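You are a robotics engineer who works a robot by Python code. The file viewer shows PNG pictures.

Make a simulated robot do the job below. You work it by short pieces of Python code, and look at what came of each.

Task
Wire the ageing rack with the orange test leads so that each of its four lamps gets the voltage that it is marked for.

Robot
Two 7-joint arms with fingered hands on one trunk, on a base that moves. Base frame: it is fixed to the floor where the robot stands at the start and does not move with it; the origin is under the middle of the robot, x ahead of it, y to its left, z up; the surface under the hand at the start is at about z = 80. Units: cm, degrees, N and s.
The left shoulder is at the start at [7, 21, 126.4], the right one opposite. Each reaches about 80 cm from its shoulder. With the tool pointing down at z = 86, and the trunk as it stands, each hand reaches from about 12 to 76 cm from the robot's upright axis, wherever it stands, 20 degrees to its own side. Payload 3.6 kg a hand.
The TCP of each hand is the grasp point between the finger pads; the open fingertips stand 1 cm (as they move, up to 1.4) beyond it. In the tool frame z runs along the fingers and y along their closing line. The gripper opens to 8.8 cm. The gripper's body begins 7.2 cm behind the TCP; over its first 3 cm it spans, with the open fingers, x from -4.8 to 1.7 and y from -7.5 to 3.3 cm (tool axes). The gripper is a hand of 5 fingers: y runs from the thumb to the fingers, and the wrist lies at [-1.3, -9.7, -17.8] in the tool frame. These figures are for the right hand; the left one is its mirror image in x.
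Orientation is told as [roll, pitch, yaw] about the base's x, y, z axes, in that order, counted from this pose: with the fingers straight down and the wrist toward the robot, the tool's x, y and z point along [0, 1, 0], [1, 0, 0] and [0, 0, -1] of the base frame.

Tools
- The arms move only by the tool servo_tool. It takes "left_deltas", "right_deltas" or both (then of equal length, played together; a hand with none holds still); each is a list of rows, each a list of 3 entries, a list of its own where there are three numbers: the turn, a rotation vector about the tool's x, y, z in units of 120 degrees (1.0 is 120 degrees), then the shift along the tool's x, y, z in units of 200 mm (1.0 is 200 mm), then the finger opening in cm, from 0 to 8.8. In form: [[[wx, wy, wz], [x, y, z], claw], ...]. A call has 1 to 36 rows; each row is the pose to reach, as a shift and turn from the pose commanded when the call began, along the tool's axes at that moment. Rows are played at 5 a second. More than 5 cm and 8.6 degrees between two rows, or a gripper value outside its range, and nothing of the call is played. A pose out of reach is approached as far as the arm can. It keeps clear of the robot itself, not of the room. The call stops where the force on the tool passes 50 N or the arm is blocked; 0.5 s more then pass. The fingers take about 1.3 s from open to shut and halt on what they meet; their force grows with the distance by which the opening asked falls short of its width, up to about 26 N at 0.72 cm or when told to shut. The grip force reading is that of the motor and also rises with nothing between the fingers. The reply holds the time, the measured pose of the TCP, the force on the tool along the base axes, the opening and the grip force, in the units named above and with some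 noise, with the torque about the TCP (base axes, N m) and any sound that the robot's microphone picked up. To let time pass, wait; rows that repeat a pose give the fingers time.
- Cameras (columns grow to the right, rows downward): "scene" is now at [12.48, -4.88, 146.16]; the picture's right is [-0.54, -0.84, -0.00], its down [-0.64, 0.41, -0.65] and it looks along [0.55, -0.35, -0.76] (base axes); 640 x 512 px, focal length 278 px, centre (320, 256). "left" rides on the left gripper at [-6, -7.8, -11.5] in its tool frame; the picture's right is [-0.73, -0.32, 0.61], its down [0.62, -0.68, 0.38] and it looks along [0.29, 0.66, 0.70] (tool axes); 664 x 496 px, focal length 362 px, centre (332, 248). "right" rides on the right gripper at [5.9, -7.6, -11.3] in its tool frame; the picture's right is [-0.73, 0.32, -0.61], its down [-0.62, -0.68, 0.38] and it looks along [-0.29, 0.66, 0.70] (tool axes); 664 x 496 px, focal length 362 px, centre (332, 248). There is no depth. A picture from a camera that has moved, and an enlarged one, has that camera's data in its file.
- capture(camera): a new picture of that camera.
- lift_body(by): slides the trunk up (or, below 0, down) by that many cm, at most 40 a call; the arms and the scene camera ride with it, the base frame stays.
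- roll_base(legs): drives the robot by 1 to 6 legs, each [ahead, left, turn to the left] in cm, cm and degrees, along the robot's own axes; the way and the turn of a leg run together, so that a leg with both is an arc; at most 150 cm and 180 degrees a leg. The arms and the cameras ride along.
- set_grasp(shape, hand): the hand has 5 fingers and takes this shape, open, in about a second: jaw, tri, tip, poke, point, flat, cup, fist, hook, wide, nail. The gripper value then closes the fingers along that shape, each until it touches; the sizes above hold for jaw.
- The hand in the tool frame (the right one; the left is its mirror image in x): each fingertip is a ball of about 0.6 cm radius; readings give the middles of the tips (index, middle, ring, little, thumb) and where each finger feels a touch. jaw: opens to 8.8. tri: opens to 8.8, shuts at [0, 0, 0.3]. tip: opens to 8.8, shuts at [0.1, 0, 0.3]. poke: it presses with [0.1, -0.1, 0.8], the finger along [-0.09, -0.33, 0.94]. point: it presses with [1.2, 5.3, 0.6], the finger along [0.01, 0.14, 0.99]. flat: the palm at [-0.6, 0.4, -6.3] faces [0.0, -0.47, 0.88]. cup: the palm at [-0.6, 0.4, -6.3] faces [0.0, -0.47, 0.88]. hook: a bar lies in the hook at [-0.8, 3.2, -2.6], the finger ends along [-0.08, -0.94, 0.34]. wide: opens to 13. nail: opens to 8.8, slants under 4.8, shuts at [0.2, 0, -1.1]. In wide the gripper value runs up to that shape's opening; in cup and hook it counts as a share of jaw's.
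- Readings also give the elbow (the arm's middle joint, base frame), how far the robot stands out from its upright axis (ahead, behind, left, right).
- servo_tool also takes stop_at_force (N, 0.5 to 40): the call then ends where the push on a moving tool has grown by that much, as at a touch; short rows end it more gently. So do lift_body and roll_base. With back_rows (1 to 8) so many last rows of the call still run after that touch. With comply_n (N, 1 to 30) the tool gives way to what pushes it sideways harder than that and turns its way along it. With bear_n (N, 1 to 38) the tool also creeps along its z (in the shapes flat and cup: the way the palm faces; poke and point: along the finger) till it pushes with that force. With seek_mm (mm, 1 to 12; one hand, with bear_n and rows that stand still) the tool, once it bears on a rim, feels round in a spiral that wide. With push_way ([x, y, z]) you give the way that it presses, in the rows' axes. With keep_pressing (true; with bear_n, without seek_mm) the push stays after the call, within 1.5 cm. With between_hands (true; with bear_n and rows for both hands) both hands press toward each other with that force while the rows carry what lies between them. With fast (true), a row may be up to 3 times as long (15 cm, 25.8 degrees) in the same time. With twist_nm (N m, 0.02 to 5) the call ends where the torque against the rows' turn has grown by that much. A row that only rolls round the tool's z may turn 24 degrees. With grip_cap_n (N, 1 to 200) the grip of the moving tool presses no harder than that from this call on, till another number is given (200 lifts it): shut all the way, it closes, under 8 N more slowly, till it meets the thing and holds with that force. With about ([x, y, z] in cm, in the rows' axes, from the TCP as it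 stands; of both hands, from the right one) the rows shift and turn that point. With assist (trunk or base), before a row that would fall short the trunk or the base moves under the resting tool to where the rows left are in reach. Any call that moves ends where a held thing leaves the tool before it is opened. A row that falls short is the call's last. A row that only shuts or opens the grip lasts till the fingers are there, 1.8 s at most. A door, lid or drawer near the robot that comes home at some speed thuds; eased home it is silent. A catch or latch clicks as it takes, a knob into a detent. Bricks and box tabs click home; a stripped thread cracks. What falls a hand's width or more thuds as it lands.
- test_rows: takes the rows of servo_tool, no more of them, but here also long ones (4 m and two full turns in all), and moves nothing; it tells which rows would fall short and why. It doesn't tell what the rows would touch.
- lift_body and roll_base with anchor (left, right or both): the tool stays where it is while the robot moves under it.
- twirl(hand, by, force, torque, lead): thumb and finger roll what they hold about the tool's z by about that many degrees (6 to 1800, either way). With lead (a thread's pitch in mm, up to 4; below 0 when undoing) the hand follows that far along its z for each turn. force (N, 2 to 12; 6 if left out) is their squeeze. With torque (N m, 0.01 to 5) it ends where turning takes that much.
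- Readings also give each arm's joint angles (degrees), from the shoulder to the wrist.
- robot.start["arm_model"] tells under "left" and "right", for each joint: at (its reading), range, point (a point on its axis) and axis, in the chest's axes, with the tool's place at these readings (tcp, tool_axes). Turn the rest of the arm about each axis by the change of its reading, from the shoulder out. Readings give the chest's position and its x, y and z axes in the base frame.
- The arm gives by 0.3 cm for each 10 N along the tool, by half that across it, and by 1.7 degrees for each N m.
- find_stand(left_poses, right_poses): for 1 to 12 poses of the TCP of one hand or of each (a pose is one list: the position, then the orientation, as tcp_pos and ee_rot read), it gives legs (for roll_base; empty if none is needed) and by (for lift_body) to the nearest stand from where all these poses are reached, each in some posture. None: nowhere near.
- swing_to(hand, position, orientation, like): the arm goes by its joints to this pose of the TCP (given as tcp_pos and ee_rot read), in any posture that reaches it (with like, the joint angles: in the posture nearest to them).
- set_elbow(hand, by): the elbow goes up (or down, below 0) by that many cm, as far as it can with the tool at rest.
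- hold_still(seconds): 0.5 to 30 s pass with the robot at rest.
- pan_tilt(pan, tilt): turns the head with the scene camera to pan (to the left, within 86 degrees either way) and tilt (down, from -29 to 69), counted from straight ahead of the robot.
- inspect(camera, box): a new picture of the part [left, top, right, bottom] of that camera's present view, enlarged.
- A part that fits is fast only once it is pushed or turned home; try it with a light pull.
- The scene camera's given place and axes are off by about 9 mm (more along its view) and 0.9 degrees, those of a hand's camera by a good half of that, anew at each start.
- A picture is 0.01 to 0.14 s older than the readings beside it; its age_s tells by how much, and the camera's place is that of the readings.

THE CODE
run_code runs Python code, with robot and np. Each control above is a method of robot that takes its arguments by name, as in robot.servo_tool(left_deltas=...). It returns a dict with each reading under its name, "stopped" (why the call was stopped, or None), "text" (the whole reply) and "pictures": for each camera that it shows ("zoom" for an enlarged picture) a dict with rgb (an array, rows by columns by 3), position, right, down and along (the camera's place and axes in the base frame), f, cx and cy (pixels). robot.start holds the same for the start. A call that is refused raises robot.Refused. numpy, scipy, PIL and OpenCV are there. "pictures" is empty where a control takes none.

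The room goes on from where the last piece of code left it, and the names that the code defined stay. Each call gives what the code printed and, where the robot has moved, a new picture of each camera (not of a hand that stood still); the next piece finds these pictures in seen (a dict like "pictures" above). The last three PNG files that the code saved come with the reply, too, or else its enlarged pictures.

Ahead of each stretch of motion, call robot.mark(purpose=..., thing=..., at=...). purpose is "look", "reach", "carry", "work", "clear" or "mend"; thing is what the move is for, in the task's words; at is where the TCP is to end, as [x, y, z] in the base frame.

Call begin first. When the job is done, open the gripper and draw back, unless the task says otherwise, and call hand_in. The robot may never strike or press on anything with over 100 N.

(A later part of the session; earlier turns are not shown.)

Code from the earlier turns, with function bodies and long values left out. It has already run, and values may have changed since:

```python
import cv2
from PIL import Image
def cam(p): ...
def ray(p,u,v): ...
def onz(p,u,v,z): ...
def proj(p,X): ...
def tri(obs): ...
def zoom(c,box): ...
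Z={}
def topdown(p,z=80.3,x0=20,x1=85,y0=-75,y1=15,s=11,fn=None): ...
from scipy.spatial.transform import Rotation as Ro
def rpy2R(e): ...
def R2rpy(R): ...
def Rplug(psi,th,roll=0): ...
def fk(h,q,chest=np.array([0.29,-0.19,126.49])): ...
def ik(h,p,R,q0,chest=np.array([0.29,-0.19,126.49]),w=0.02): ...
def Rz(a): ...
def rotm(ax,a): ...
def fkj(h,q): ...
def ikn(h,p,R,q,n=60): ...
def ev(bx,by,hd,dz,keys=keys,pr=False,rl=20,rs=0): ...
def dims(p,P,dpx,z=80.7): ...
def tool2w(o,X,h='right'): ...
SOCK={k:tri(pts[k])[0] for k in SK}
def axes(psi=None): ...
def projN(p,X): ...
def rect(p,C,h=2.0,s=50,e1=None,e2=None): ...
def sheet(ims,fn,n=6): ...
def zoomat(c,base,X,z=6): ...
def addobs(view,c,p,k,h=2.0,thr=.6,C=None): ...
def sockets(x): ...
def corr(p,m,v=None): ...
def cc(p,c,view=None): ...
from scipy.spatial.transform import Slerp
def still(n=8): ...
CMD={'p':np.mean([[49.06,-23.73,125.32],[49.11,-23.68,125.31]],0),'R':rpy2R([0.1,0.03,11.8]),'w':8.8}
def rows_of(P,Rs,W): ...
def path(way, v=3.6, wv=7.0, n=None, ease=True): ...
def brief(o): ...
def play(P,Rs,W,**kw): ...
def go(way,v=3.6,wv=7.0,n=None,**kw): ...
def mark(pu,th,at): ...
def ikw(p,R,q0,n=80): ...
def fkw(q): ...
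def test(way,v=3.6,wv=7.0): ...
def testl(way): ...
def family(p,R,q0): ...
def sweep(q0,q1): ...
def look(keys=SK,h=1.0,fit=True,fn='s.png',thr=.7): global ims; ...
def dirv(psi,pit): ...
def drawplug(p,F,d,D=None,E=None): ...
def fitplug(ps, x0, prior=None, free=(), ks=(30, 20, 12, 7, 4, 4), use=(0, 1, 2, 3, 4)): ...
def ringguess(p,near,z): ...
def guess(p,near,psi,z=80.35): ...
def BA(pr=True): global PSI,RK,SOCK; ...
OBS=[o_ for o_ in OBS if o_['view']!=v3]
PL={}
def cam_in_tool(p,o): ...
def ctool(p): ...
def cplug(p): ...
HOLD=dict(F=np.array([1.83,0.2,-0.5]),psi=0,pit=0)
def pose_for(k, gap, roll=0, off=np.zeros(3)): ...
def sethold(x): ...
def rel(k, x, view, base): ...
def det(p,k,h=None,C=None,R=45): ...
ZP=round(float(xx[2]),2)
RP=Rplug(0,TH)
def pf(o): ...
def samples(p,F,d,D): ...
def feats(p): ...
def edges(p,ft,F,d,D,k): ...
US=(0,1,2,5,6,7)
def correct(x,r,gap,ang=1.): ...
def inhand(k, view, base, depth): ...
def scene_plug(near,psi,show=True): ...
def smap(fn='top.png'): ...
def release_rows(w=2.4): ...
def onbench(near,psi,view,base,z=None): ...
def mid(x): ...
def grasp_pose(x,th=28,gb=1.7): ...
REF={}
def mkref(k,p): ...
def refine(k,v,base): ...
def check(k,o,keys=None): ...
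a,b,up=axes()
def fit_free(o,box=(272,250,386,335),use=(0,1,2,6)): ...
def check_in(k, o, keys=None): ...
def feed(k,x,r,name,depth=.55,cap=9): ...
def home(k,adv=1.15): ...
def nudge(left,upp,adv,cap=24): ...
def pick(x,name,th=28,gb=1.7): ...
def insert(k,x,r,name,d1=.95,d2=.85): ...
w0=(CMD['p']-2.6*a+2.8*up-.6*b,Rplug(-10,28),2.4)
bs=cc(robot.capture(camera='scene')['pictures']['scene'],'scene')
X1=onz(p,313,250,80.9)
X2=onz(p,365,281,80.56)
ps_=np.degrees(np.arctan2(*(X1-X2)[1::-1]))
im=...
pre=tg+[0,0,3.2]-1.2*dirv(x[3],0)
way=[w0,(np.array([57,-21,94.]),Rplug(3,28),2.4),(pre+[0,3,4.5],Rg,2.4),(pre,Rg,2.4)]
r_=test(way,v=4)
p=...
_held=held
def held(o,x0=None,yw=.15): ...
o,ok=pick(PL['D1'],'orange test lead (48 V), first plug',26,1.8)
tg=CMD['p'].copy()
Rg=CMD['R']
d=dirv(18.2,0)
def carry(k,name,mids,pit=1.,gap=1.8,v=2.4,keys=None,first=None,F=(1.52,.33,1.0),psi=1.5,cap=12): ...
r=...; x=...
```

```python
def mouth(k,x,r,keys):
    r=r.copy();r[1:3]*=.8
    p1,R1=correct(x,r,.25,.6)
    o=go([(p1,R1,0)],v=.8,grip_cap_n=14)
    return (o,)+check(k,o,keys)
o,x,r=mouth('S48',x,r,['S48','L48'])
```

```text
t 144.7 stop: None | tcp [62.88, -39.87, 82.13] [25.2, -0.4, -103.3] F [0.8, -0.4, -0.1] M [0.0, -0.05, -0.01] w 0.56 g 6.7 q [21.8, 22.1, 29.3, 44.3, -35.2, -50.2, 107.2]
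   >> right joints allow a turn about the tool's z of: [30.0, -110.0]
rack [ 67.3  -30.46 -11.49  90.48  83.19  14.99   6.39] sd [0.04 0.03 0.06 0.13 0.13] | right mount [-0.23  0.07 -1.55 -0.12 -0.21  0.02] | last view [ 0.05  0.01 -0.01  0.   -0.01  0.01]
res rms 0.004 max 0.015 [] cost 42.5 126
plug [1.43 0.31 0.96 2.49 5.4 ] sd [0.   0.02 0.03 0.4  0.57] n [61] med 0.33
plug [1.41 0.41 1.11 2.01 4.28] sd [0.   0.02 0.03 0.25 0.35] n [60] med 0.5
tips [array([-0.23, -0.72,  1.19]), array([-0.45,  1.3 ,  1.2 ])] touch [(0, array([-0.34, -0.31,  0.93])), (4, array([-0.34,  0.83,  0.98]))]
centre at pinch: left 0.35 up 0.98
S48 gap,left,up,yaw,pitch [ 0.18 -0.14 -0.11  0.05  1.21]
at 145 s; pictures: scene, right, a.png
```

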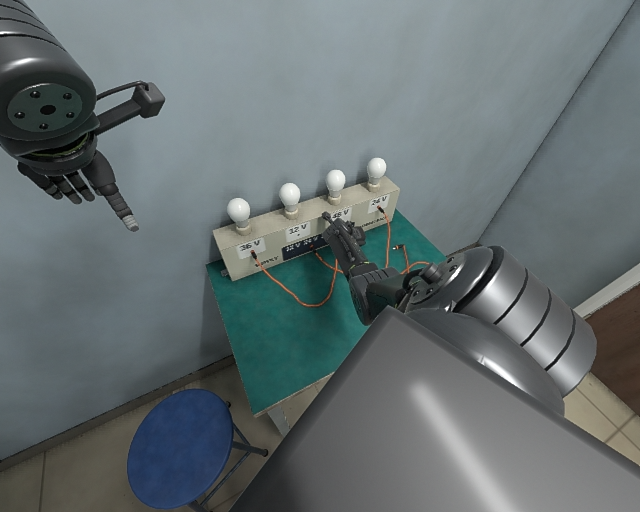

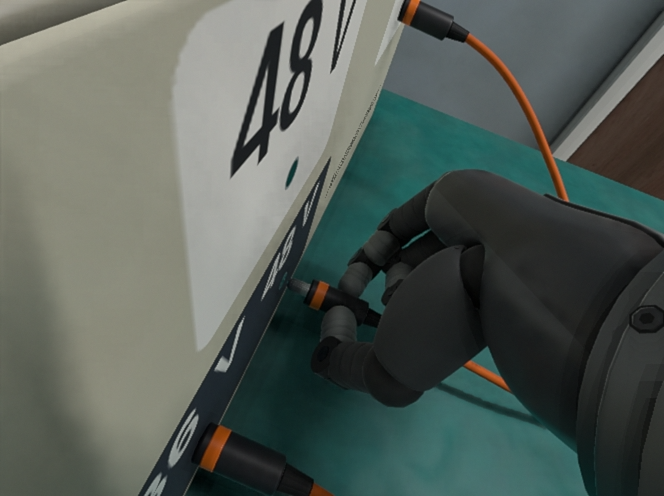

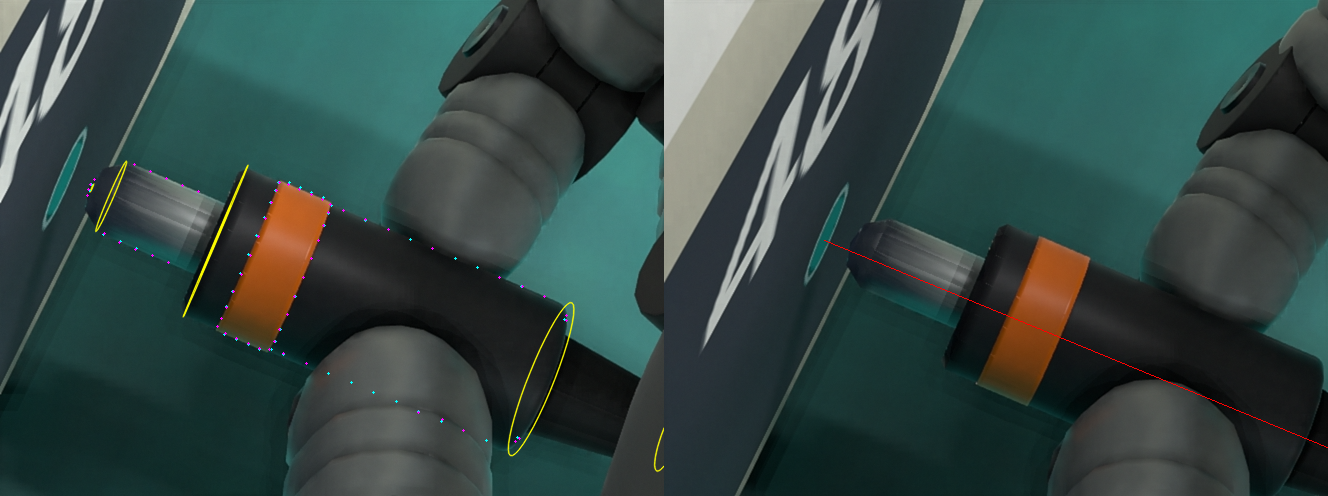

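```python
def check(k,o,keys=None,ref=None):
    v,base=look(keys or [k],thr=.55,fn='s.png')
    ref=ref or (k if k in REF else {'S48':'L48','S12':'L12'}.get(k))
    if ref:
        try: refine(ref,v,base)
        except Exception as e: print('refine',e)
    x,im,z=held(o);r=rel(k,x,v,base)
    zz=zoom('right',[255,240,370,326]);pw=cc(zz,'right',v);im2=zz['rgb'].copy();a,b,up=axes()
    cv2.line(im2,tuple(proj(pw,SOCK[k]).astype(int)),tuple(proj(pw,SOCK[k]-4*a).astype(int)),(255,0,0),1)
    sheet([im,im2],'a.png');return x,r
OBS.pop()
x,r=check('S48',o,['S48','L48'])
```

```text
rack [ 67.3  -30.47 -11.49  90.47  83.18  14.99   6.4 ] sd [0.04 0.03 0.06 0.13 0.13] | right mount [-0.23  0.08 -1.54 -0.13 -0.21  0.01] | last view [ 0.05  0.08  0.05  0.07 -0.03  0.01]
res rms 0.004 max 0.014 [] cost 44.1 127
view offset [ 0.05  0.08  0.05  0.07 -0.03  0.01] -> [-0.01  0.17  0.12 -0.01 -0.18  0.1 ] corr 0.96
plug [1.43 0.31 0.95 2.49 5.43] sd [0.   0.02 0.03 0.4  0.57] n [61] med 0.34
plug [1.41 0.41 1.11 2.01 4.24] sd [0.   0.02 0.03 0.25 0.35] n [58] med 0.56
tips [array([-0.23, -0.72,  1.19]), array([-0.45,  1.3 ,  1.2 ])] touch [(0, array([-0.34, -0.31,  0.93])), (4, array([-0.34,  0.83,  0.98]))]
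centre at pinch: left 0.35 up 0.98
S48 gap,left,up,yaw,pitch [0.22 0.02 0.04 0.14 1.34]
at 145 s; pictures: s.png, a.png
```

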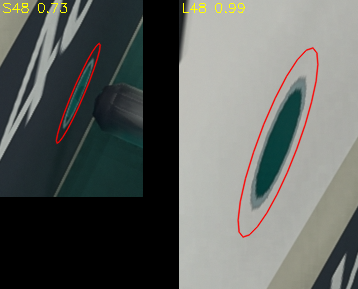

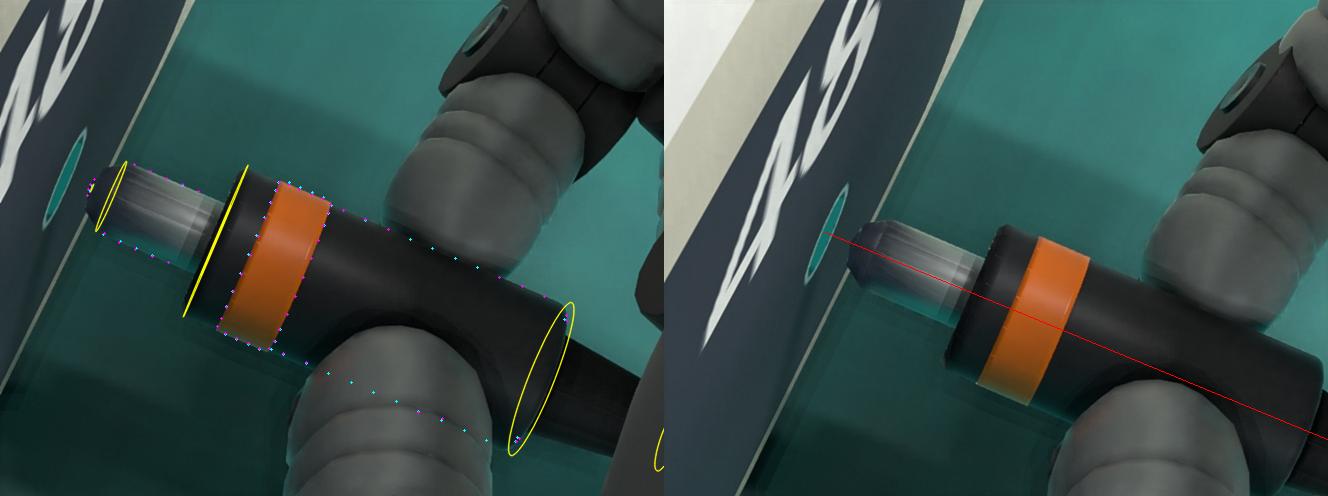

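```python
r[1:3]=[0,-.02]
o,x2=insert('S48',x,r,'orange test lead (48 V), first plug into the 48 V supply socket')
```

```text
t 146.5 stop: None | tcp [63.72, -39.88, 82.14] [24.7, -0.3, -103.9] F [-4.8, 2.9, 0.4] M [0.0, -0.1, 0.02] w 0.54 g 15.4 q [25.8, 23.6, 28.2, 38.0, -36.9, -49.1, 109.0]
   >> right joints allow a turn about the tool's z of: [10.0, -100.0]
tips [array([-0.21, -0.67,  1.03]), array([-0.53,  1.29,  1.14])] touch [(0, array([-0.19, -0.28,  0.86])), (4, array([-0.27,  0.85,  0.85]))]
t 147.8 stop: None | tcp [64.37, -39.99, 82.18] [24.6, -0.3, -103.9] F [-10.3, 4.2, 0.2] M [0.0, -0.1, 0.06] w 0.48 g 23.0 q [28.9, 24.7, 27.1, 32.6, -38.5, -47.4, 111.1]
   >> right joints allow a turn about the tool's z of: [10.0, -100.0]
   >> heard: snap
plug [ 0.76  0.25  0.95 -0.06 -0.  ] sd [ 3.    0.57  3.   29.46 30.  ] n [20] med 0.0
plug [1.   0.48 1.32 4.15 5.71] sd [0.   0.07 0.1  0.5  0.73] n [36] med 0.18
tips [array([-0.21, -0.64,  1.14]), array([-0.6 ,  1.09,  1.08])] touch [(0, array([-0.19, -0.32,  0.87])), (4, array([-0.33,  0.69,  0.89]))]
force along, left, up -10.930207449369474 2.064113638768004 0.2
at 148 s; pictures: scene, right, b.png, a.png
```

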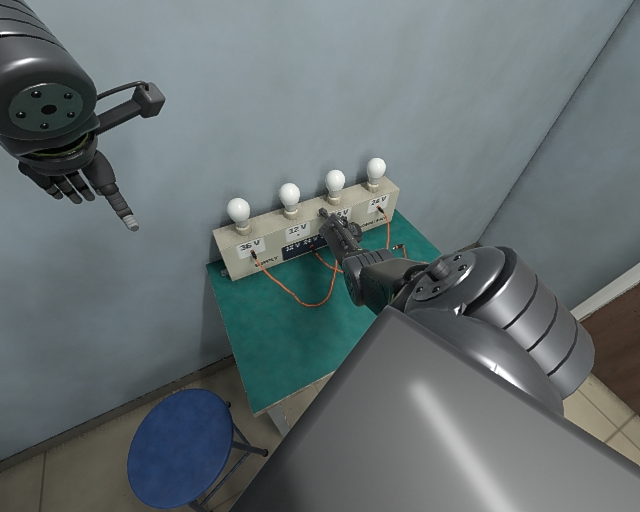

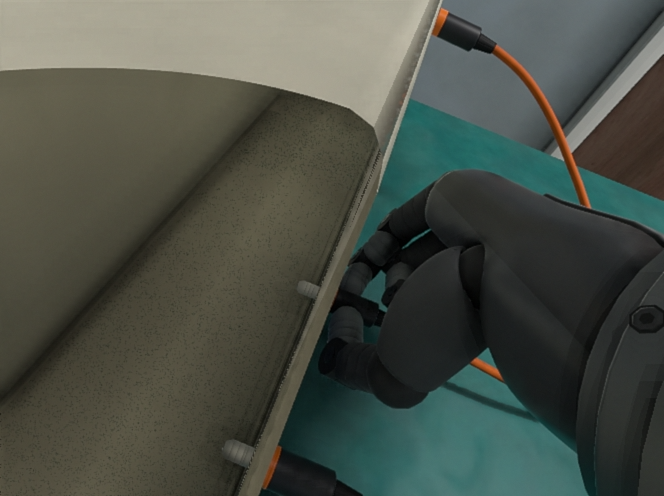

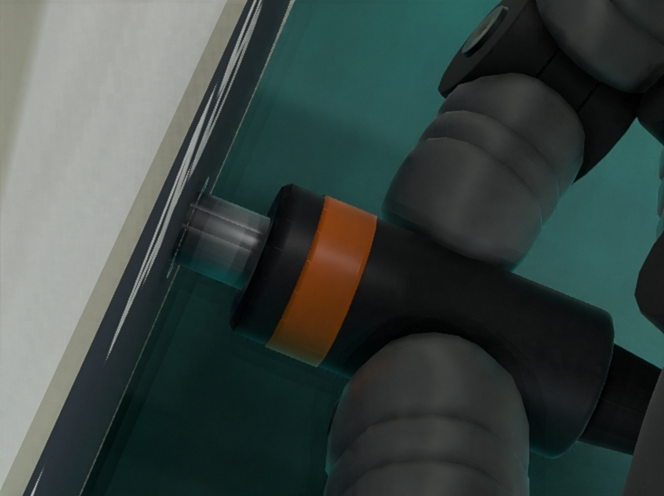

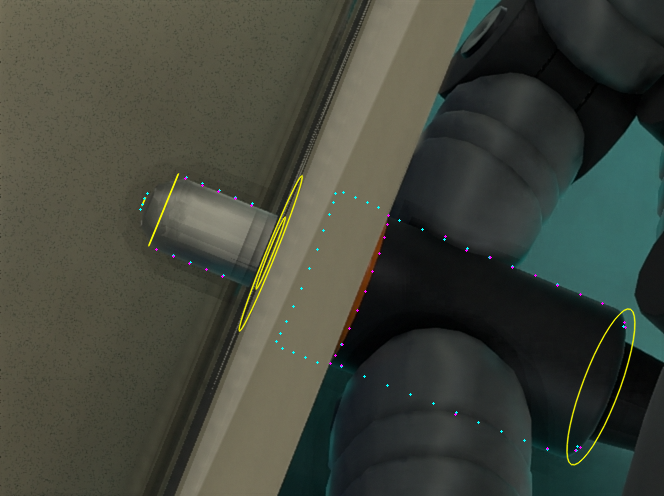

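```python
smap()
bs=cc(robot.capture(camera='scene')['pictures']['scene'],'scene');near=onz(bs,399,247,80.6);print(near)
p=cc(zoomat('scene',bs,near,6),'scene');Image.fromarray(p['rgb']).save('a.png')
```

```text
[ 50.36 -52.49  80.6 ]
at 148 s; pictures: top.png, a.png
```

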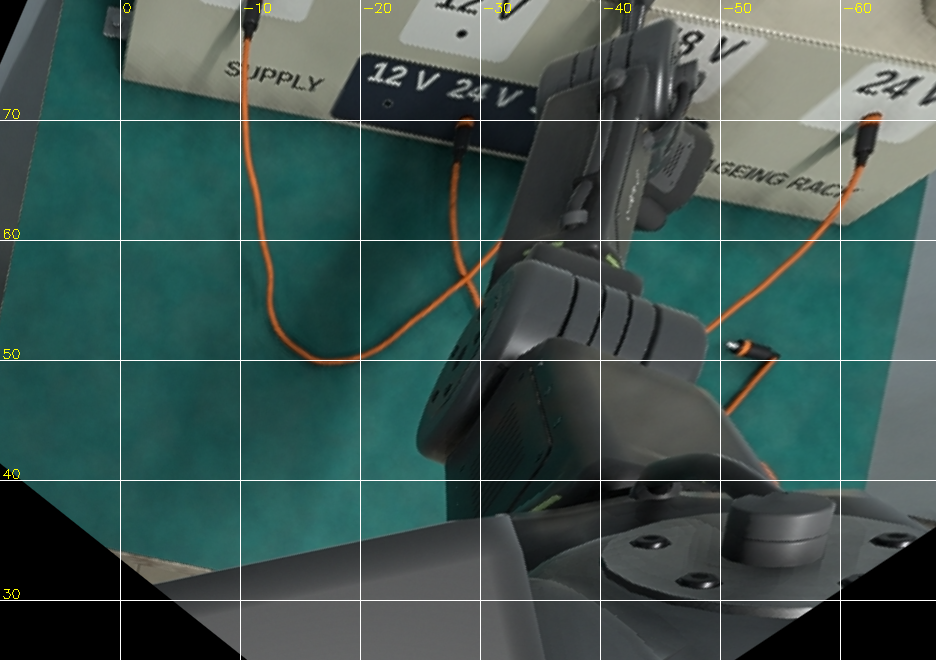

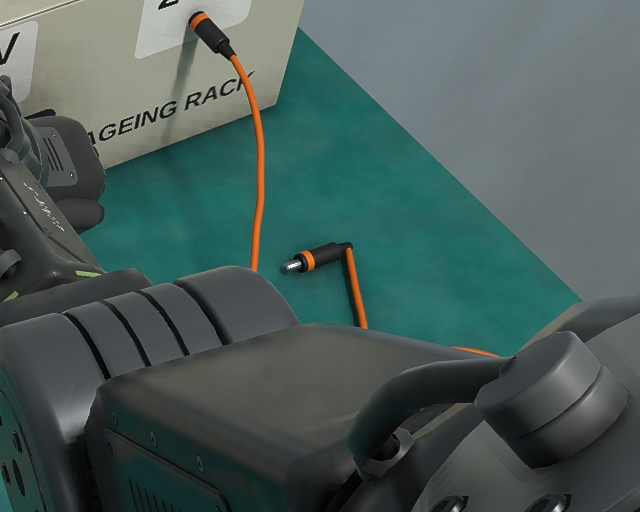

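```python
o=release_rows()
e=np.array([52,-37,91.]);Re=Rplug(8,29)
mark('clear','seated plug',e)
o=go([(CMD['p']-2.4*a+3*up,CMD['R'],2.4),(e,Re,2.4)],v=3.2)
v,base=look(['L24','L48','S48'],thr=.8,fn=None)
bc=cc(base,'right',v)
zz=zoomat('right',bc,[49,-53,80.5],3);Image.fromarray(zz['rgb']).save('a.png')
topdown(bc,z=80.3,x0=22,x1=70,y0=-68,y1=-25,s=16,fn='b.png')
```

```text
t 149.9 stop: None | tcp [64.26, -40.0, 83.02] [24.6, -0.3, -103.9] F [-1.0, -0.5, 0.3] M [-0.01, -0.04, 0.02] w 2.42 g 0.0 q [25.8, 23.4, 28.6, 40.3, -36.1, -50.8, 107.2]
   >> right joints allow a turn about the tool's z of: [20.0, -110.0]
t 151.9 stop: None | tcp [52.4, -36.99, 91.24] [28.8, 0.0, -81.6] F [0.2, 0.0, -0.5] M [0.0, 0.0, -0.03] w 2.41 g 0.1 q [-13.6, 15.9, 38.7, 100.2, -1.9, -58.4, 75.0]
   >> right joints allow a turn about the tool's z of: [150.0, -350.0]
rack [ 67.3  -30.47 -11.49  90.46  83.17  14.99   6.4 ] sd [0.04 0.03 0.06 0.13 0.13] | right mount [-0.23  0.08 -1.54 -0.13 -0.21  0.02] | last view [ 0.02  0.01  0.01  0.   -0.01  0.01]
res rms 0.004 max 0.014 [] cost 44.1 128
at 152 s; pictures: scene, right, a.png, b.png
```

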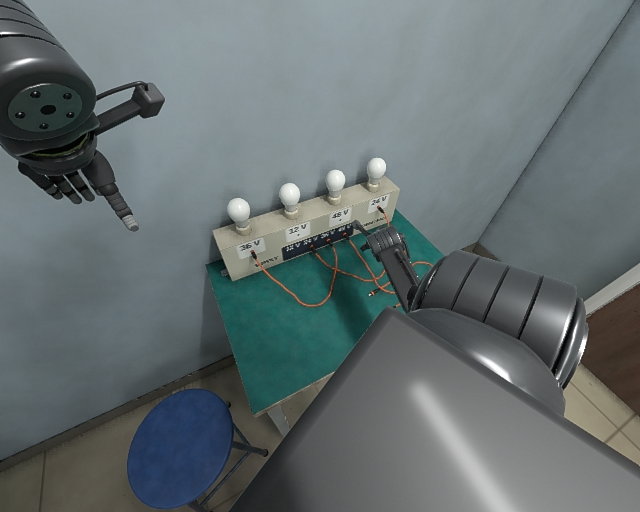

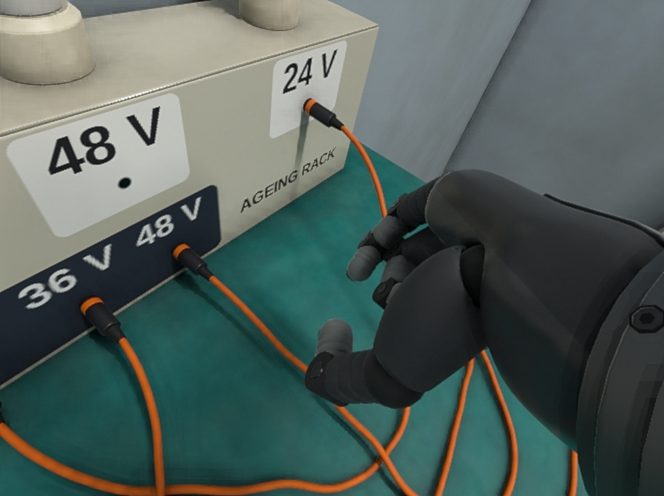

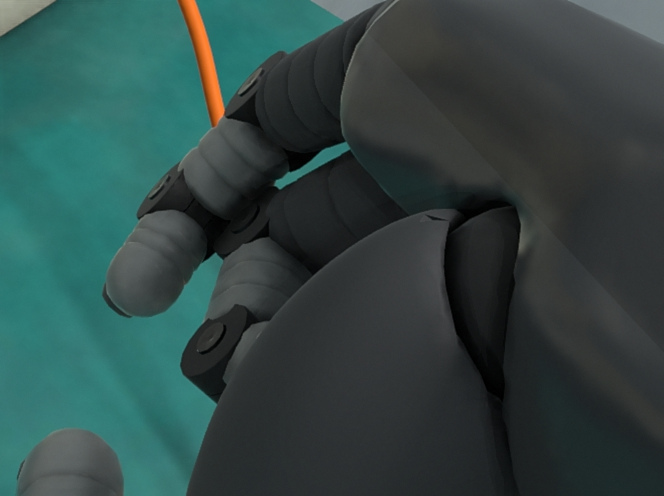

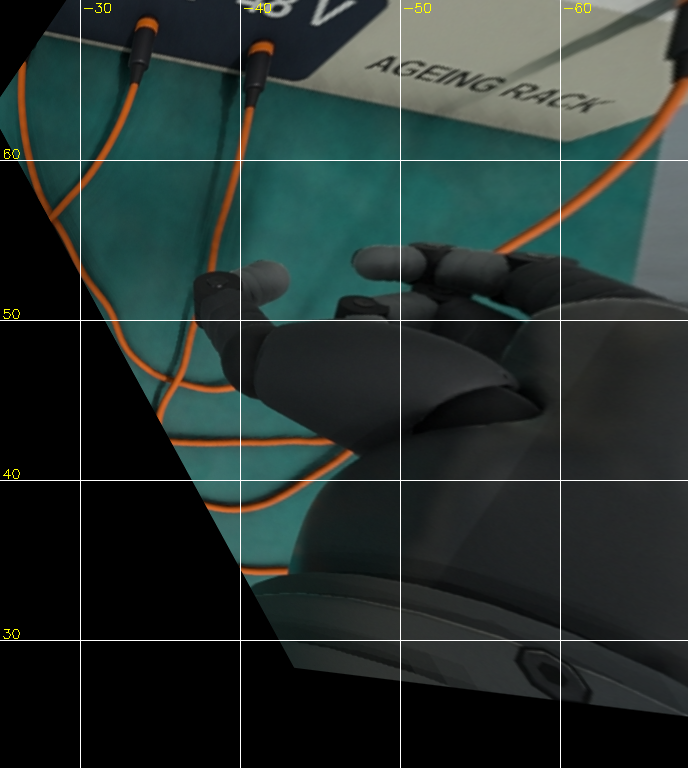

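```python
zz=zoom('scene',[345,235,450,319]);Image.fromarray(zz['rgb']).save('a.png')
topdown(cc(zz,'scene'),z=80.3,x0=28,x1=60,y0=-62,y1=-22,s=20,fn='b.png')
```

```text
at 152 s; pictures: a.png, b.png
```

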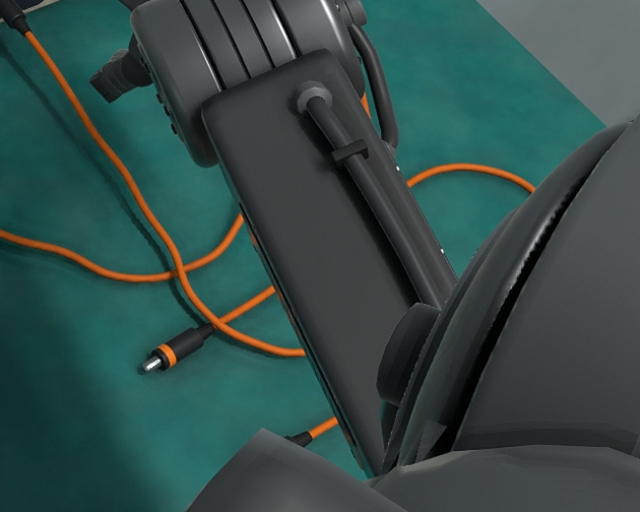

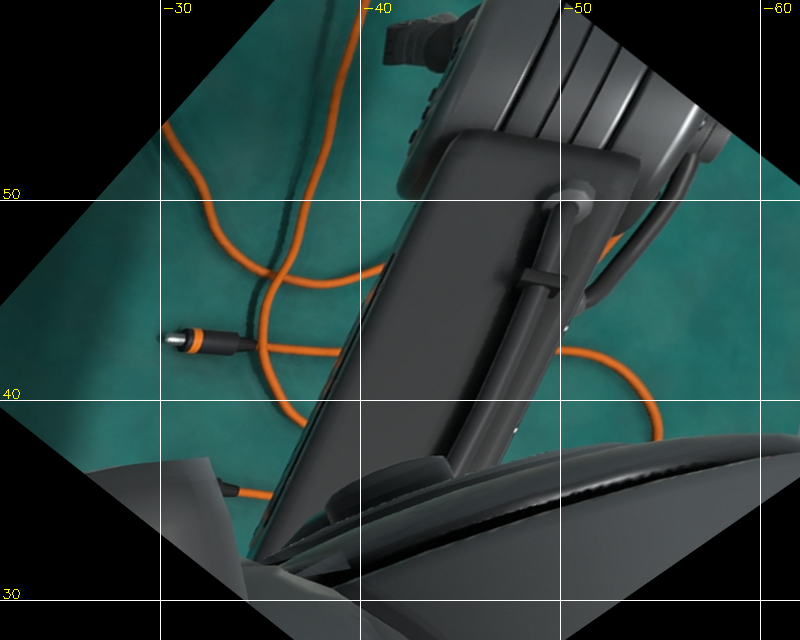

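```python
p=cc(Z['r2'],'right','r0');X1=onz(p,121,313,ZP);X2=onz(p,243,405,ZP);ps_=np.degrees(np.arctan2(*(X1-X2)[1::-1]))
x,im=fitplug([p],np.r_[X2+3.5*dirv(ps_,0),ps_,0],prior=lambda y:[(y[2]-ZP)/.005,(y[4]-.5)/.3],use=(0,1,2,3,4),ks=(15,8,4,3));PL['C2']=x
print('relief end',x[:3]-3.53*dirv(x[3],0),'now',onz(cc(zz,'scene'),311,435,ZP))
tg,Rg=grasp_pose(PL['C2'],29,1.8);pre=tg+[0,0,3.2]
way=[(tg+[3,-1,7],Rplug(62,29),2.4),(pre,Rg,2.4)]
r_=test(way+[(tg,Rg,2.4)],v=3.5)
if 'every row' in r_['text']:
    mark('reach','orange test lead (12 V), first plug',tg)
    o=go(way,v=3.5,wv=7)
    v,base=look(['L12','S12','L48'],thr=.8,fn=None)
    x,im=onbench(mid(PL['C2']),PL['C2'][3],v,base);PL['C2']=x;sheet([im],'a.png')
```

```text
plug [ 35.82 -30.14  80.56  83.11   0.49] sd [0.01 0.01 0.   0.31 0.3 ] n [76] med 0.17
relief end [ 35.39 -33.65  80.56] now [ 35.34 -33.81  80.56]
16 rows: every row is in reach
t 155.8 stop: None | tcp [35.89, -31.46, 82.86] [28.6, 0.2, -6.9] F [-0.2, 0.2, -0.2] M [-0.02, -0.02, -0.02] w 2.41 g 0.1 q [-43.6, 29.3, 35.9, 79.9, 104.1, -47.1, -45.3]
   >> right joints allow a turn about the tool's z of: [20.0, -50.0]
rack [ 67.3  -30.47 -11.49  90.45  83.16  14.99   6.4 ] sd [0.04 0.03 0.06 0.13 0.13] | right mount [-0.24  0.08 -1.53 -0.12 -0.21  0.01] | last view [ 0.01  0.01  0.06  0.02 -0.08  0.01]
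res rms 0.004 max 0.015 [] cost 44.9 129
plug [ 35.67 -30.15  80.56  83.24   0.39] sd [0.   0.   0.   0.31 0.28] n [48] med 0.17
at 156 s; pictures: scene, right, a.png
```

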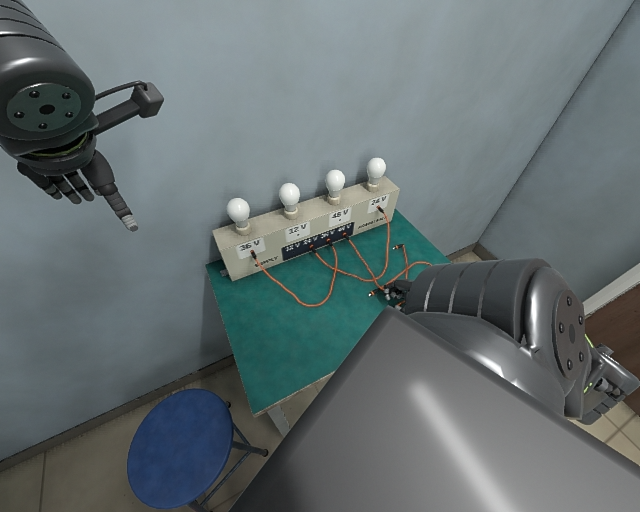

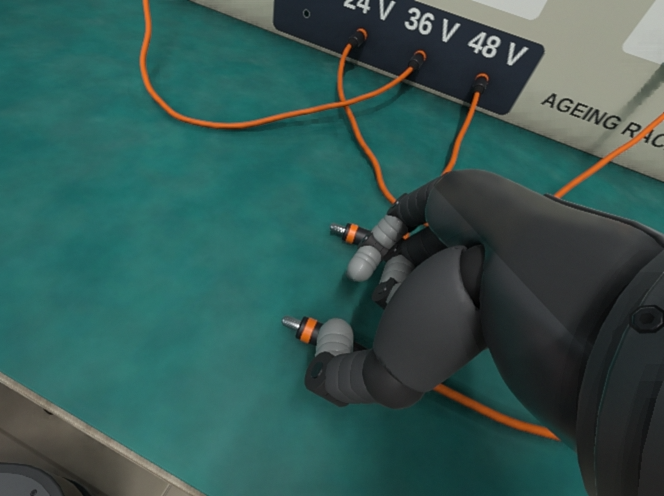

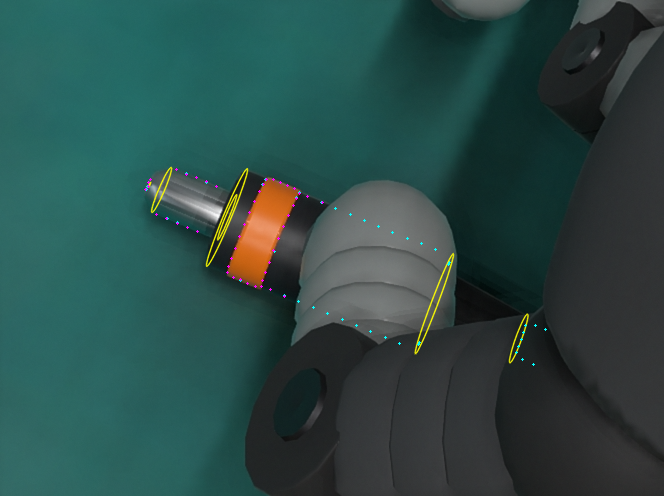

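```python
PL['C2'][0]=35.72
o,ok=pick(PL['C2'],'orange test lead (12 V), first plug',29,1.8)
if ok:
    o,x,r=carry('S12','orange test lead (12 V), first plug',[([38,-28,84.],Rplug(72,29)),([50,-22.5,86.],Rplug(25,29)),([61.5,-20,84.5],Rplug(-8,28))],pit=1.,keys=['S12','L12'])
```

```text
t 157.7 stop: None | tcp [35.75, -31.47, 79.72] [28.8, 0.3, -6.3] F [-0.4, -0.1, 0.0] M [0.01, 0.0, 0.03] w 2.34 g 0.0 q [-37.9, 28.4, 34.2, 71.3, 104.8, -48.9, -52.1]
   >> right joints allow a turn about the tool's z of: [20.0, -40.0]
tips [array([-0.28, -1.72,  0.97]), array([-0.33,  1.82,  1.05])] touch []
t 158.7 stop: None | tcp [35.9, -31.54, 79.64] [28.8, 0.4, -6.4] F [0.0, -0.4, 1.2] M [0.01, 0.01, 0.01] w 0.81 g 4.9 q [-37.8, 28.4, 34.1, 71.1, 104.7, -48.9, -52.2]
   >> right joints allow a turn about the tool's z of: [20.0, -40.0]
tips [array([-0.17, -0.9 ,  1.04]), array([-0.3 ,  1.33,  1.02])] touch [(0, array([-0.17, -0.38,  0.91])), (4, array([-0.28,  0.83,  0.84]))]
plug [ 1.53  0.18  0.86  0.7  -1.15] sd [0.01 0.02 0.03 0.4  0.61] n [59] med 0.34
plug [ 1.53  0.2   0.9   0.87 -1.01] sd [0.   0.02 0.02 0.25 0.33] n [59] med 0.39
tips [array([-0.17, -0.9 ,  1.04]), array([-0.3 ,  1.33,  1.02])] touch [(0, array([-0.17, -0.38,  0.91])), (4, array([-0.28,  0.83,  0.84]))]
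centre at pinch: left 0.18 up 0.93
24 every row is in reach
t 164.1 stop: None | tcp [65.01, -20.48, 82.22] [26.9, -0.2, -102.5] F [0.1, 0.1, -0.6] M [-0.01, -0.02, 0.0] w 0.42 g 5.5 q [19.2, 3.3, 18.7, 60.9, -47.6, -65.5, 119.2]
   >> right joints allow a turn about the tool's z of: [100.0, -360.0]
rack [ 67.3  -30.47 -11.49  90.45  83.16  14.99   6.4 ] sd [0.04 0.03 0.06 0.13 0.13] | right mount [-0.24  0.08 -1.53 -0.12 -0.21  0.02] | last view [-0.03  0.01 -0.03  0.01  0.03 -0.  ]
res rms 0.004 max 0.015 [] cost 45.3 131
view offset [-0.03  0.01 -0.03  0.01  0.03 -0.  ] -> [-0.1   0.05  0.01  0.   -0.22  0.03] corr 0.8
plug [1.61 0.17 0.73 1.87 7.47] sd [0.01 0.03 0.04 0.41 0.57] n [59] med 0.29
plug [1.57 0.3  0.93 0.68 5.31] sd [0.   0.02 0.02 0.24 0.34] n [60] med 0.42
tips [array([-0.21, -0.76,  1.  ]), array([-0.22,  1.03,  1.14])] touch [(0, array([-0.23, -0.26,  0.77])), (4, array([-0.29,  0.69,  0.87]))]
centre at pinch: left 0.28 up 0.75
S12 gap,left,up,yaw,pitch [ 1.86  0.06 -0.02 -0.3   4.26]
at 165 s; pictures: scene, right, b.png, s.png, a.png
```

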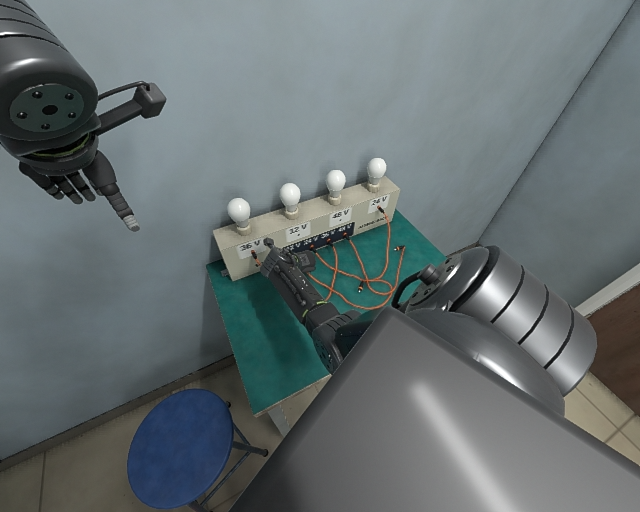

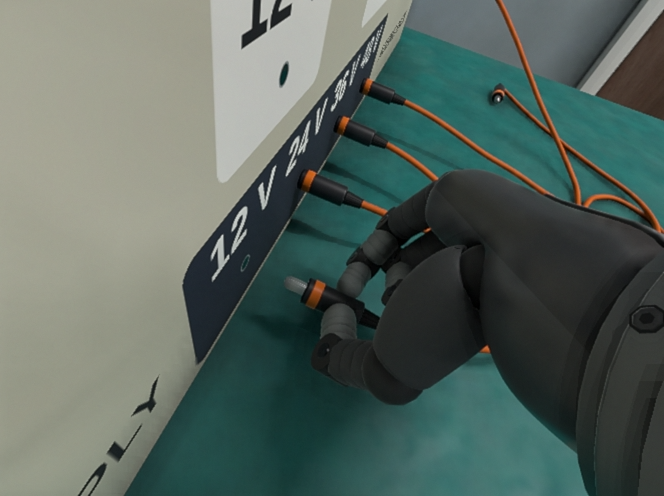

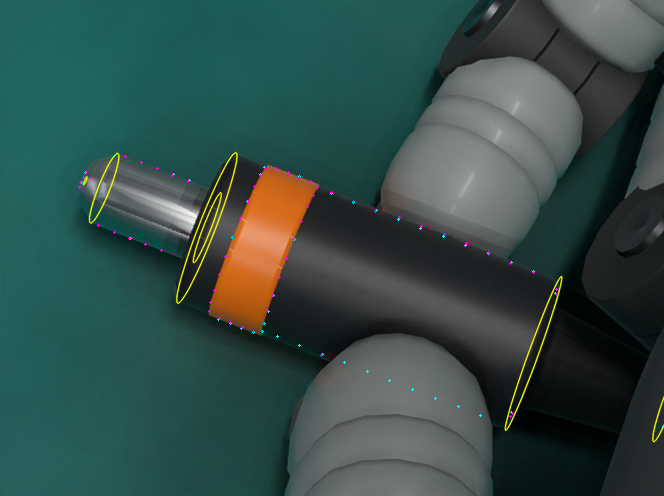

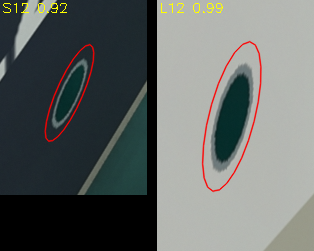

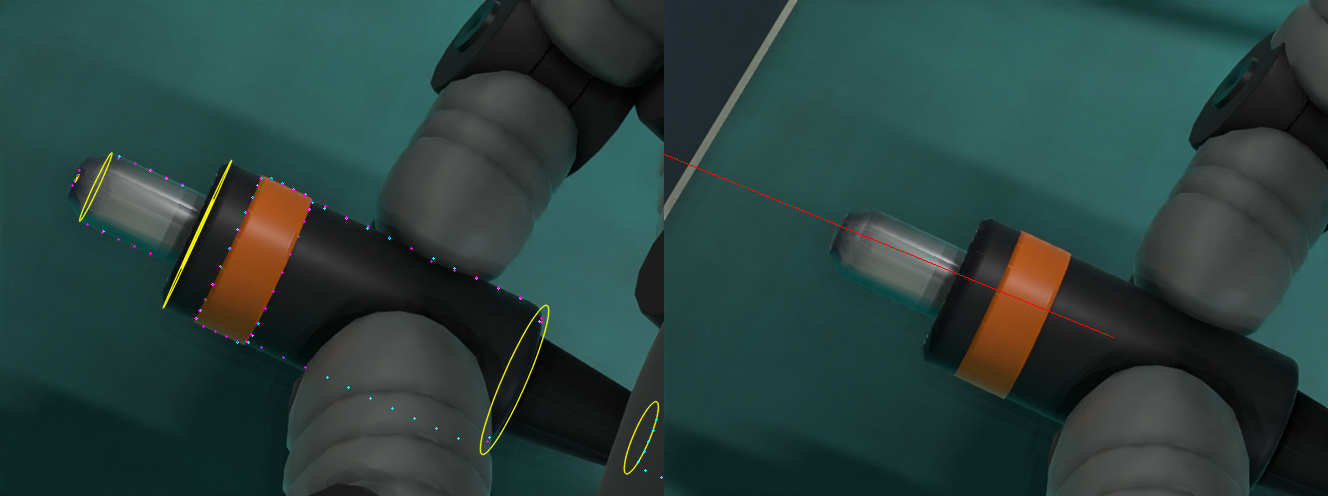

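```python
def reseat(name,th=30):
    p0=CMD['p'].copy();R0_=CMD['R'];Rg=Rplug(-12.5,th);tg=p0-.2*a;tg[2]=79.45
    mark('mend',name,tg);h=p0[2]-tg[2]
    hs=list(np.arange(h-.6,1.0,-max(.9,h/6)))+[.7,.42]
    sl=Slerp([0,1],Ro.from_matrix([R0_,Rg]));P=[tg+[0,0,t] for t in hs]
    o=play(P,sl(np.linspace(0,1,len(P)+1)[1:]).as_matrix(),[0]*len(P),grip_cap_n=10);pf(o)
    o=play([tg+[0,0,.35],tg+[0,0,.12],tg],[Rg]*3,[1.9]*3);pf(o)
    z=zoom('right',[272,240,400,336]);p=cplug(z)
    x,im=fitplug([p],guess(p,[1.,0,.9],0,z=.95),prior=lambda y:[(y[2]-.92)/.03,(y[4]+2)/.5],use=US);Image.fromarray(im[0]).save('a.png')
    return o,x
o,x=reseat('orange test lead (12 V), first plug')
```

```text
t 165.9 stop: None | tcp [64.93, -20.5, 79.83] [29.7, -0.3, -102.4] F [-0.7, 0.2, 0.2] M [0.01, 0.02, 0.02] w 0.46 g 5.9 q [19.2, 3.9, 17.8, 55.2, -50.4, -60.4, 126.5]
   >> right joints allow a turn about the tool's z of: [100.0, -140.0]
tips [array([-0.21, -0.76,  1.  ]), array([-0.27,  1.2 ,  1.12])] touch [(0, array([-0.17, -0.31,  0.79])), (4, array([-0.25,  0.74,  0.85]))]
t 167.9 stop: None | tcp [64.82, -20.56, 79.46] [29.7, -0.3, -102.5] F [-0.7, 1.1, 4.2] M [0.03, -0.01, -0.01] w 1.85 g 0.1 q [19.6, 4.1, 17.7, 53.7, -50.8, -59.8, 127.5]
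   >> right joints allow a turn about the tool's z of: [100.0, -140.0]
tips [array([-0.25, -1.54,  0.96]), array([-0.4 ,  1.66,  1.25])] touch [(0, array([-0.37, -1.08,  0.4 ])), (4, array([-0.49,  1.7 ,  0.44]))]
plug [ 1.06  0.23  0.91  2.93 -2.26] sd [0.01 0.02 0.03 0.68 0.69] n [18] med 0.56
at 168 s; pictures: scene, right, a.png
```

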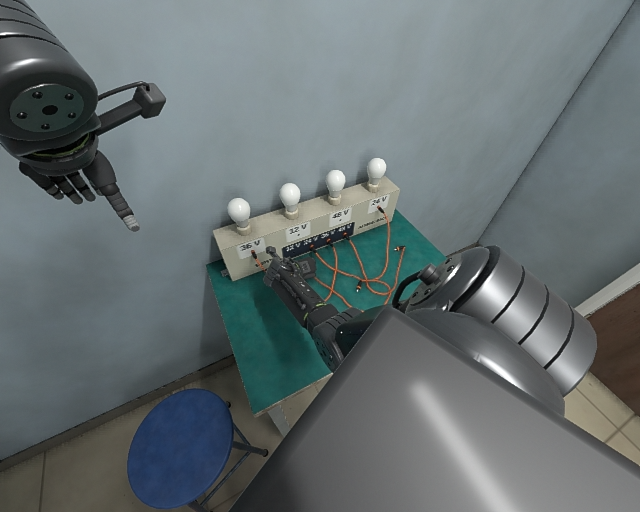

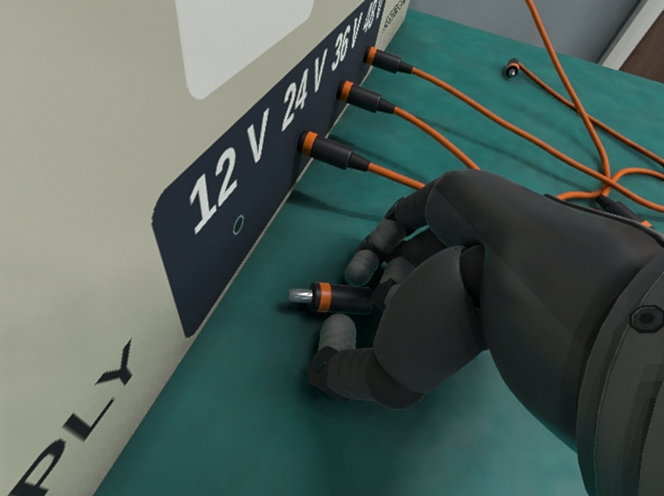

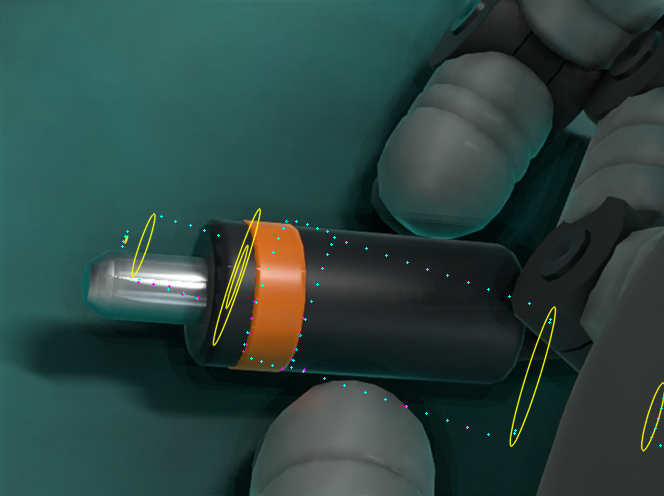

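```python
z=zoom('right',[272,240,400,336]);p=cplug(z)
x,im=fitplug([p],guess(p,[1.,0.4,.9],22,z=.97),prior=lambda y:[(y[2]-.97)/.02,(y[4]+2)/.5],use=US);Image.fromarray(im[0]).save('a.png')
Rw=CMD['R']@RP.T;Fw=CMD['p']+Rw@x[:3];dw=Rw@dirv(*x[3:5]);xw=np.r_[Fw,np.degrees(np.arctan2(dw[1],dw[0])),0];print(xw)
print(grasp_pose(xw,30,1.8)[0],CMD['p'])
```

```text
plug [ 1.2   0.52  0.99 22.27  1.54] sd [0.   0.02 0.03 0.22 0.31] n [68] med 0.52
[ 65.96 -20.35  80.48   9.8    0.  ]
[ 64.62 -20.68  79.54] [ 64.71 -20.6   79.45]
at 168 s; pictures: a.png
```

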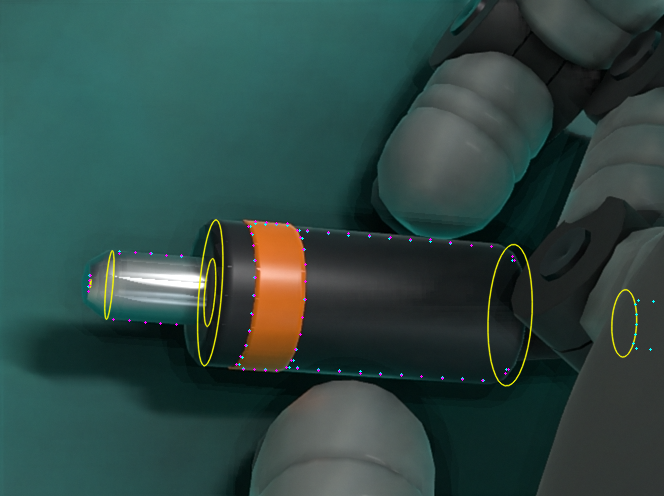

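```python
p0=CMD['p'].copy();tg,Rg=grasp_pose(xw,30,1.8);tg[2]=79.45
mark('mend','orange test lead (12 V), first plug',tg)
o=play([p0+[0,0,.3],(p0+tg)/2+[0,0,.35],tg+[0,0,.25],tg],[Rplug(-7,30),Rplug(0,30),Rplug(7,30),Rg],[1.9]*4);pf(o)
z=zoom('right',[272,240,400,336]);p=cplug(z)
x,im=fitplug([p],guess(p,[1.,0.2,.9],4,z=.97),prior=lambda y:[(y[2]-.93)/.02,(y[4]+2)/.5],use=US);Image.fromarray(im[0]).save('b.png')
if abs(x[3])<9:
    o=play([tg]*4,[Rg]*4,[0]*4,grip_cap_n=10);x,im,z=held(o);Image.fromarray(im).save('a.png')
```

```text
t 169.3 stop: None | tcp [64.68, -20.55, 79.61] [29.9, -0.1, -79.8] F [0.6, 0.4, 2.9] M [-0.02, 0.05, -0.01] w 1.94 g 0.1 q [8.3, 13.4, 7.2, 65.6, -30.9, -49.0, 110.9]
   >> right joints allow a turn about the tool's z of: [100.0, -140.0]
tips [array([-0.31, -1.39,  1.03]), array([-0.4 ,  1.66,  1.25])] touch [(0, array([-0.45, -1.23,  0.48]))]
plug [ 1.37  0.13  1.1  15.76  2.76] sd [0.   0.02 0.03 0.27 0.34] n [62] med 0.39
at 169 s; pictures: scene, right, b.png
```

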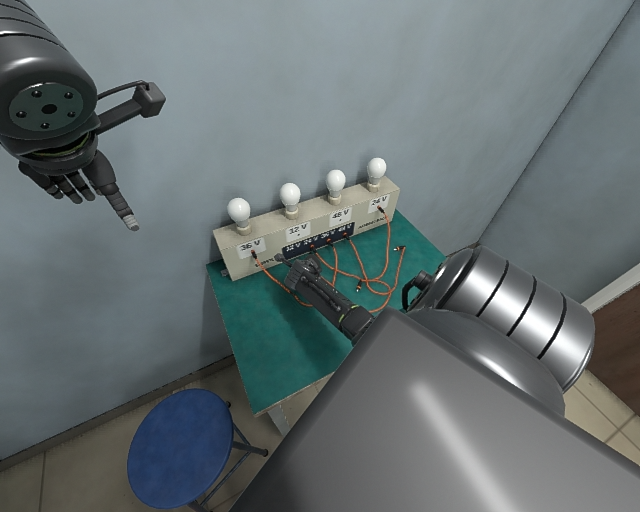

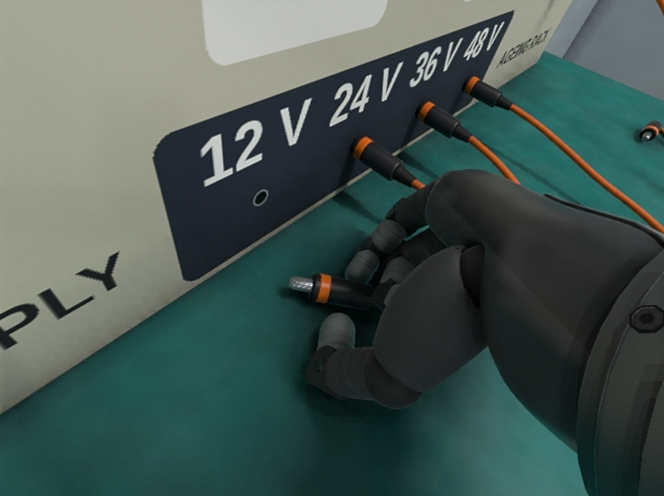

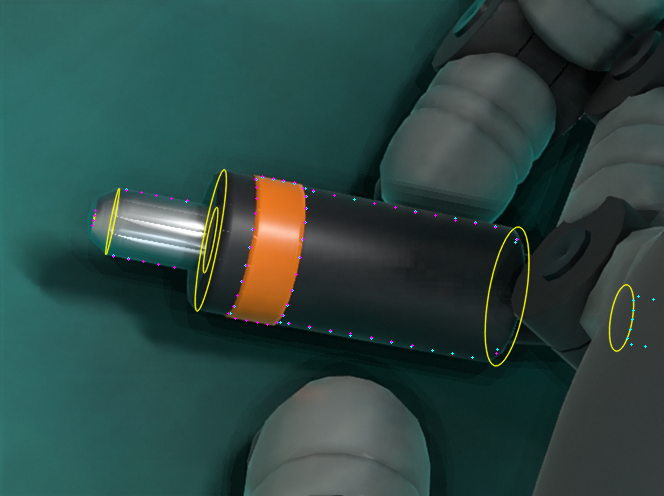

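```python
tg=CMD['p']+Rz(10)@np.array([0,-.2,-.03]);Rg=CMD['R']
o=play([tg]*4,[Rg]*4,[0]*4,grip_cap_n=10)
z=zoom('right',[272,250,386,335]);p=cplug(z)
x,im=fitplug([p],guess(p,[1.,0.2,.9],8,z=.97),prior=lambda y:[(y[1]-(y[0]+.35)*np.tan(np.radians(y[3]))-.22)/.1],use=US);Image.fromarray(im[0]).save('a.png');pf(o)
print(x[2]-(x[0]+.3)*np.tan(np.radians(x[4])))
```

```text
t 170.7 stop: None | tcp [64.67, -20.63, 79.45] [29.8, 0.0, -79.8] F [-0.1, -0.7, 1.9] M [0.02, 0.06, 0.02] w 0.84 g 10.0 q [8.4, 13.6, 7.2, 65.3, -30.7, -48.8, 110.8]
   >> right joints allow a turn about the tool's z of: [100.0, -140.0]
plug [ 1.36  0.58  1.32 14.14  4.33] sd [0.   0.02 0.03 0.24 0.31] n [57] med 0.54
tips [array([-0.31, -0.74,  1.11]), array([-0.32,  1.15,  1.18])] touch [(0, array([-0.32, -0.3 ,  1.09])), (4, array([-0.25,  0.88,  1.1 ]))]
1.1938273863207298
at 171 s; pictures: scene, right, a.png
```

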